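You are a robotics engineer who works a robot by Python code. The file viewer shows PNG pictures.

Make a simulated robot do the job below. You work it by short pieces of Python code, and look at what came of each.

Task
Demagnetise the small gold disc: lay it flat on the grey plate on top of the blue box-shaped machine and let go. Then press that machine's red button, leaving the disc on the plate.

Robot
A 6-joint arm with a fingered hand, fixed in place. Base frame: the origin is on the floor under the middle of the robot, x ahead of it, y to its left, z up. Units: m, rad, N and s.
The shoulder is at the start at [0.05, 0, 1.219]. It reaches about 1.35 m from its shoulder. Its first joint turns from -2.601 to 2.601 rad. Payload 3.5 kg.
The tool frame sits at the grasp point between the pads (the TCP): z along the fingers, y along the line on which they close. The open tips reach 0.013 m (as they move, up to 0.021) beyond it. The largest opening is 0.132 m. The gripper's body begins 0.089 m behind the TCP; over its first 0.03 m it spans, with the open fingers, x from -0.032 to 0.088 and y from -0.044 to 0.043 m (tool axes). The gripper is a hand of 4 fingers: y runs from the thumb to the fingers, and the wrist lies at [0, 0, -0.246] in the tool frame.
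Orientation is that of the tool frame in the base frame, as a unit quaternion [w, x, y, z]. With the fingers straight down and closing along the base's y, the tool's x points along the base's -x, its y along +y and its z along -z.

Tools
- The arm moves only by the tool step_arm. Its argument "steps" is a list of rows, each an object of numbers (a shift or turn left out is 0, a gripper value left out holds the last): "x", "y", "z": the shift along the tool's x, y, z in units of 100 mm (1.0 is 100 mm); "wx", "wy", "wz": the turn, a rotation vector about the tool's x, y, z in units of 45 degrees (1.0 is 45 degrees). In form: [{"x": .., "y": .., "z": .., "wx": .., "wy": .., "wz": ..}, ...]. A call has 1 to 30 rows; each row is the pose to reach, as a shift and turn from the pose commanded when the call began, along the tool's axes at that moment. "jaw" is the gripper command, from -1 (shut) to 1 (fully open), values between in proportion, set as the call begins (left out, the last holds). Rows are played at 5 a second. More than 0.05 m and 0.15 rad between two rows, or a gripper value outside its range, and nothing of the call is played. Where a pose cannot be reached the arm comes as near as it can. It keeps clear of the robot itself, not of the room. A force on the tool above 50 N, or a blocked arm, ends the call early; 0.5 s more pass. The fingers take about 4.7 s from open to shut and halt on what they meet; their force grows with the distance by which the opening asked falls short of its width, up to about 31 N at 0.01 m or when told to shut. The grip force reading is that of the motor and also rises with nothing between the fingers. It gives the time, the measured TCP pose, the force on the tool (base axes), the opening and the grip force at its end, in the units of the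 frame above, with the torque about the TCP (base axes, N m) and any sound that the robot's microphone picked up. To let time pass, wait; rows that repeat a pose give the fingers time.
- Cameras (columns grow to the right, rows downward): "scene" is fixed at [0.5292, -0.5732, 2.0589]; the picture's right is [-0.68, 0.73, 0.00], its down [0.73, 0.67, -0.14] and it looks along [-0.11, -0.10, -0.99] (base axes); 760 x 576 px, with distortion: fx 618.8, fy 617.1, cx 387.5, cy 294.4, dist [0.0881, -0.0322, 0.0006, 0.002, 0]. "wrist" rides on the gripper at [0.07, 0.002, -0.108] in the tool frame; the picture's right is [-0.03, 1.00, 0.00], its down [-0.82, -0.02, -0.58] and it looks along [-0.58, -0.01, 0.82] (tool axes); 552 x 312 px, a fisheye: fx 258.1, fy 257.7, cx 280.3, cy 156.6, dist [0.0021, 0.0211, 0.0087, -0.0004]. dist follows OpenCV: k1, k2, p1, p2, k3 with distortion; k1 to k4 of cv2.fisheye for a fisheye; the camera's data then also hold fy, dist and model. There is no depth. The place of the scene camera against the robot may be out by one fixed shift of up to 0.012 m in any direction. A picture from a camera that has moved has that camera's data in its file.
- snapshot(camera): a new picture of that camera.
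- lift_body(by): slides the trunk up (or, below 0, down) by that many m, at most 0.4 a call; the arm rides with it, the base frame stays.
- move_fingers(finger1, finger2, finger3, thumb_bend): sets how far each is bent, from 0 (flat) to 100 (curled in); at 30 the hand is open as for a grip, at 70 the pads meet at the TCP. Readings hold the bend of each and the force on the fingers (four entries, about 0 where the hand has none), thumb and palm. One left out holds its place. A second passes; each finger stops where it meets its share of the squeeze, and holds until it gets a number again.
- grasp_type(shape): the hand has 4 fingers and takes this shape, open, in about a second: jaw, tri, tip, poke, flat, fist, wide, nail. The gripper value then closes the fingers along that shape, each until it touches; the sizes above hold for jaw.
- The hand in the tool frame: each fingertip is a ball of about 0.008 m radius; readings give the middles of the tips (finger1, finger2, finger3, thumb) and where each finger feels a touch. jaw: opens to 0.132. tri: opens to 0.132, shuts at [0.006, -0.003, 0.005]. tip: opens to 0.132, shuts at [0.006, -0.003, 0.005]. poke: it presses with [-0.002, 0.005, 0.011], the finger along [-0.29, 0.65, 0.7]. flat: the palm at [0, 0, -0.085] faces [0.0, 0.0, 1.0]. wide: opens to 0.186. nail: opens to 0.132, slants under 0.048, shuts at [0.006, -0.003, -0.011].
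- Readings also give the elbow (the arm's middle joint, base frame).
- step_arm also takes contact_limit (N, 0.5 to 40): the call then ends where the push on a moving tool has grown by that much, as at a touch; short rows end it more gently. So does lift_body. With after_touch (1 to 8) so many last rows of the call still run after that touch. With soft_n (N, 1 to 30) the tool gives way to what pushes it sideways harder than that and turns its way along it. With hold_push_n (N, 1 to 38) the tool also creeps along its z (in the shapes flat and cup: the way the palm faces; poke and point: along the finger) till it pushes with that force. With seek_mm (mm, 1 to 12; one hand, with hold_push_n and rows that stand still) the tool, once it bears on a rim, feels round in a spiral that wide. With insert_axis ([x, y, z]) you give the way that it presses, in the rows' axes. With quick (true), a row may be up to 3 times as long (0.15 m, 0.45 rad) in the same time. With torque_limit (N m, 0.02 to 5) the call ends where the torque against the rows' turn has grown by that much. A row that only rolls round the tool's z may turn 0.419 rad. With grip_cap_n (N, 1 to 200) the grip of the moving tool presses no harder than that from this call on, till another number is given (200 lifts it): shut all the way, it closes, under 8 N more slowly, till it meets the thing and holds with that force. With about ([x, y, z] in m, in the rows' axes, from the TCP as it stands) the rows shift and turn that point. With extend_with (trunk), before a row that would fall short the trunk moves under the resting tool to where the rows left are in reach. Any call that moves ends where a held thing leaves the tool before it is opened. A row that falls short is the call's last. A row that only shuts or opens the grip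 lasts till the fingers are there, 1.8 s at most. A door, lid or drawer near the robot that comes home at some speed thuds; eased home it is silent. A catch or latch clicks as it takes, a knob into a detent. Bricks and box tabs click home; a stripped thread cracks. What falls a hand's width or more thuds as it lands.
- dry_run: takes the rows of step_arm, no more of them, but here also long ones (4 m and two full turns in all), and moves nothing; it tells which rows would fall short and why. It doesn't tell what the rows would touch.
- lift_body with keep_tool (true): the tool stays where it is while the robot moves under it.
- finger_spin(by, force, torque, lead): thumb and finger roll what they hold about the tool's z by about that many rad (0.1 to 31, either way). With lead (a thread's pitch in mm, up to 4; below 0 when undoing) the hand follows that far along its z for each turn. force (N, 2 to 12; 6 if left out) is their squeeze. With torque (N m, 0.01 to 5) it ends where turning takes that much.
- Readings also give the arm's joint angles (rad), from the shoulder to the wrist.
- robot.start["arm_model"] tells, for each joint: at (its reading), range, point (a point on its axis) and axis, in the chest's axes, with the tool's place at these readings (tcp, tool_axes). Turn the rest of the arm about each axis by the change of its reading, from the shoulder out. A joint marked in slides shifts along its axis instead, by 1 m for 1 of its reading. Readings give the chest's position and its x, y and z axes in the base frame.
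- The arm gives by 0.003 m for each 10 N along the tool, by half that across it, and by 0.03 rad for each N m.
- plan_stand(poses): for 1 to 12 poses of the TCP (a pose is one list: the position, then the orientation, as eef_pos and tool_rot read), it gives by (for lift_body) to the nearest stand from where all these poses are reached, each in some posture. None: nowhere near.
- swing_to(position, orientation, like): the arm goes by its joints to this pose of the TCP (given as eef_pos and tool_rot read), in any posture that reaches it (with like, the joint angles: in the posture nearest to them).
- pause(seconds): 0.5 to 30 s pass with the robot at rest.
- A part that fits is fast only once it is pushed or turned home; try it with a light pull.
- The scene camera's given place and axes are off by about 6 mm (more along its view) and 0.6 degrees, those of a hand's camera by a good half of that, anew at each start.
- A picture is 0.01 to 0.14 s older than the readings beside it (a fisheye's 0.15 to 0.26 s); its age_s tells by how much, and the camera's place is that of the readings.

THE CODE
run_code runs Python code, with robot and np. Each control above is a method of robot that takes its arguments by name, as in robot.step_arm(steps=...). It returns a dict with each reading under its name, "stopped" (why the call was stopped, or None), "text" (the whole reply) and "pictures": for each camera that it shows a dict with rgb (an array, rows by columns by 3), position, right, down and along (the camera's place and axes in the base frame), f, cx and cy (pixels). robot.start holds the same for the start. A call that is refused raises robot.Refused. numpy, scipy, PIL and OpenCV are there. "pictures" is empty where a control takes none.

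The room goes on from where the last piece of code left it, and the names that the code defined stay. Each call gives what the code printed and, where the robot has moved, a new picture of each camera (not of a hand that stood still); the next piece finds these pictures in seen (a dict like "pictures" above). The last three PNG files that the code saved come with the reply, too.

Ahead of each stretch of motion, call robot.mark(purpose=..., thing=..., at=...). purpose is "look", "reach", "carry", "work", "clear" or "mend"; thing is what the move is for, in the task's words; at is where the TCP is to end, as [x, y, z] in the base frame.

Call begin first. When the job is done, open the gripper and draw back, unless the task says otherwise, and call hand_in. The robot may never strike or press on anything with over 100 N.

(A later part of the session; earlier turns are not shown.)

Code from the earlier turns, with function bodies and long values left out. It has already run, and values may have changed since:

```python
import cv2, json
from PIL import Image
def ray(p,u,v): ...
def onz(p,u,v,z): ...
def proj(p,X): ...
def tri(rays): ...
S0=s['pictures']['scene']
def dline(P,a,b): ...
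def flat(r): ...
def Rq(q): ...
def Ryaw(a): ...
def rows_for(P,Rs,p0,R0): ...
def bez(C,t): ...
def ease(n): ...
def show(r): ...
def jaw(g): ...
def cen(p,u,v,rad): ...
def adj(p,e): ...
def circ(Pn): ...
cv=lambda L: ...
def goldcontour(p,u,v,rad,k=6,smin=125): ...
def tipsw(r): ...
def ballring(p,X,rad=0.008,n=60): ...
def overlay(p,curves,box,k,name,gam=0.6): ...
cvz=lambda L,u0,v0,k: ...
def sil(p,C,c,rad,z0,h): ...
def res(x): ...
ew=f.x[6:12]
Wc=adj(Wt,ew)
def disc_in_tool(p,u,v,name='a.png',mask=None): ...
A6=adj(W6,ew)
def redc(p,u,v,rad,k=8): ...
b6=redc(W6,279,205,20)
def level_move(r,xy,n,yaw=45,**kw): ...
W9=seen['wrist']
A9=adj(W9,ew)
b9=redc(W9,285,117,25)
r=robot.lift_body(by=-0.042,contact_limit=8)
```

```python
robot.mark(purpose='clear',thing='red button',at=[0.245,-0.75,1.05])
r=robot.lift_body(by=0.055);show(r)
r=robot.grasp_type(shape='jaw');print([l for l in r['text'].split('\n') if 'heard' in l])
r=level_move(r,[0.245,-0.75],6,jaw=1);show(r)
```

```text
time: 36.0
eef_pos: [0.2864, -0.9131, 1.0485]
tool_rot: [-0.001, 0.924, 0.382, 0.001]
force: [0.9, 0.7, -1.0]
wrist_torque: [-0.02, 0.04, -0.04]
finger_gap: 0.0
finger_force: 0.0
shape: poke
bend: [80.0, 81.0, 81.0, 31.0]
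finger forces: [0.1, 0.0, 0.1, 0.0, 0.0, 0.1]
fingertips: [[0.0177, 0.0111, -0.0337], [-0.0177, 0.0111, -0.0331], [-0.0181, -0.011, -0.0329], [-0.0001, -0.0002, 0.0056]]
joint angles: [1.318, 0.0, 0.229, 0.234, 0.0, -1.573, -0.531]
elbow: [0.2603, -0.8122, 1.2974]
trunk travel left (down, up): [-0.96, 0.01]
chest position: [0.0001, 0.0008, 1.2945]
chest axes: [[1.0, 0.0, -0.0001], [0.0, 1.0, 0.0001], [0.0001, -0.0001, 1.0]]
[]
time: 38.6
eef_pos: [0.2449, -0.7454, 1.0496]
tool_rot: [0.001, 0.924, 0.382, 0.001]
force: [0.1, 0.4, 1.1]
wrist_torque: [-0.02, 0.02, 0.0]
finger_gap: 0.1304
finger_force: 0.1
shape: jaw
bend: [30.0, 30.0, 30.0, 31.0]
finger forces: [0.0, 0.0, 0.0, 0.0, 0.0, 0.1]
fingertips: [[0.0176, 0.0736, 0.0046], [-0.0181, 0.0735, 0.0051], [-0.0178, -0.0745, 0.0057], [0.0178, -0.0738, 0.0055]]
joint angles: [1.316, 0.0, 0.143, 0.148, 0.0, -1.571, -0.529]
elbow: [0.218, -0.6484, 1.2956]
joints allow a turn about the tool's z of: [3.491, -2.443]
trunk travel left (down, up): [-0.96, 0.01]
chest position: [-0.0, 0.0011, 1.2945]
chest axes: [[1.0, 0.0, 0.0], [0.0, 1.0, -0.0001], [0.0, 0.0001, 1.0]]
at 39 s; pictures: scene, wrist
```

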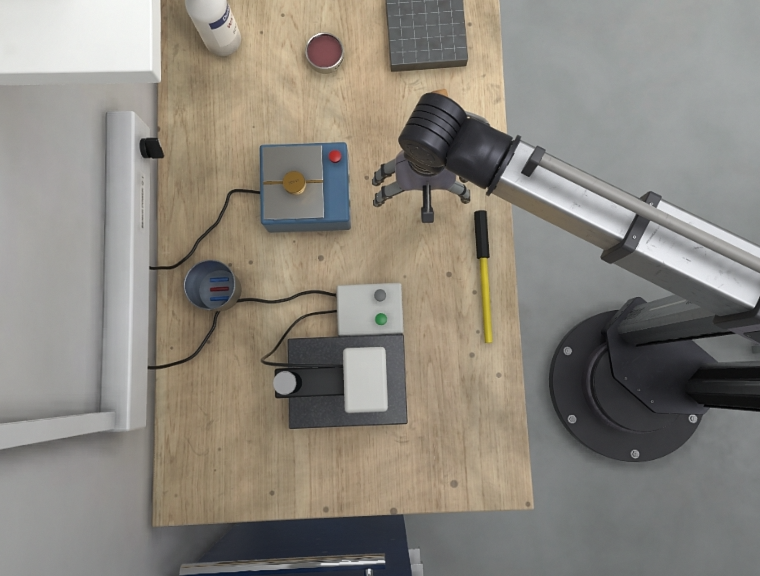

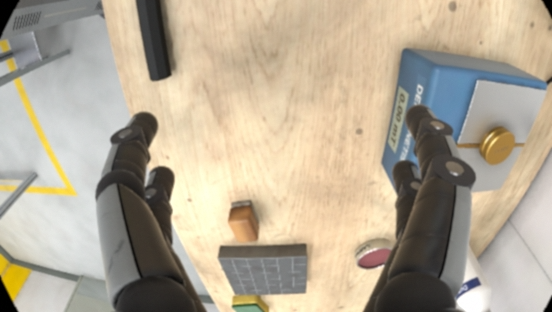

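```python
w=seen['wrist']['rgb']
Image.fromarray(w[45:195,365:465]).resize((700,1050),Image.BICUBIC).rotate(105,expand=True,resample=Image.BICUBIC).save('a.png')
a=cv2.GaussianBlur(S0['rgb'],(3,3),0).astype(float);b=cv2.GaussianBlur(seen['scene']['rgb'],(3,3),0).astype(float)
Image.fromarray(np.clip(np.abs(a-b)*3,0,255).astype(np.uint8)).save('b.png')
```

```text
at 39 s; pictures: a.png, b.png
```

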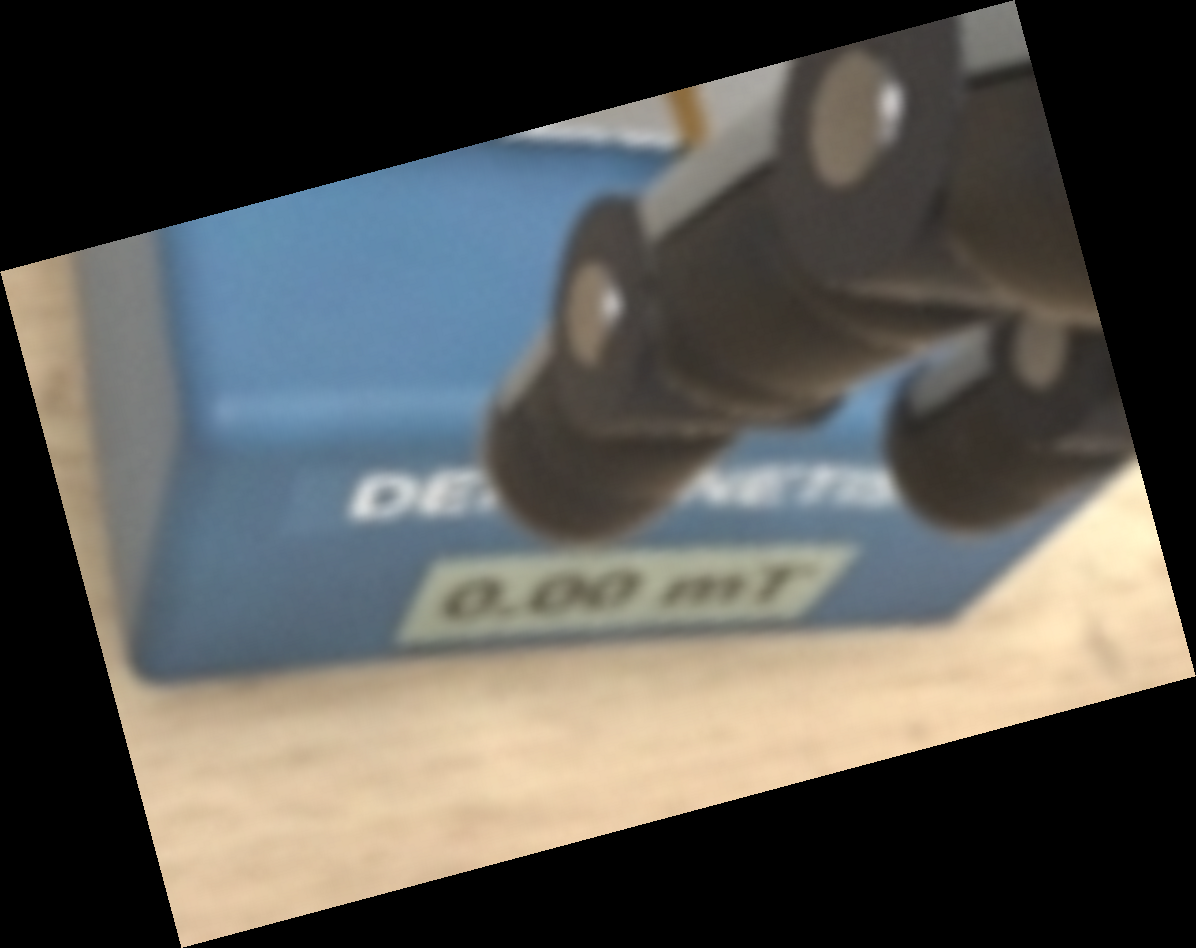

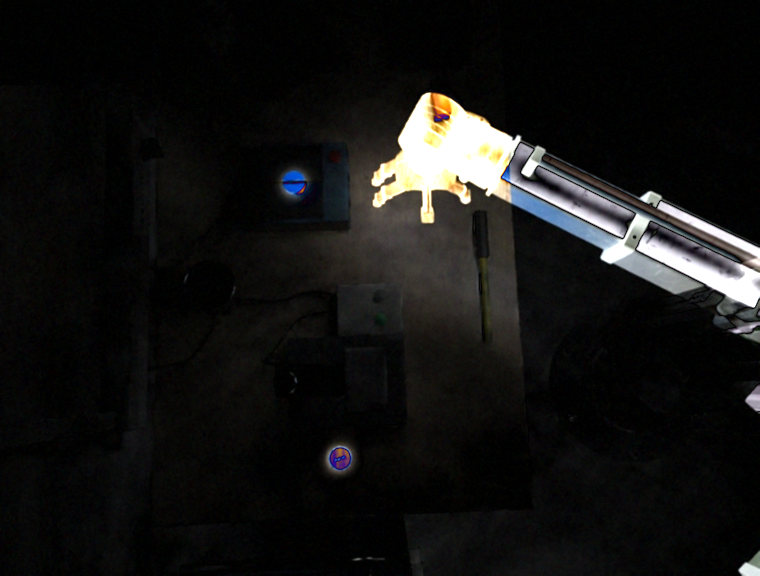

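Request:
hand_in()

```text
Handed in.
```

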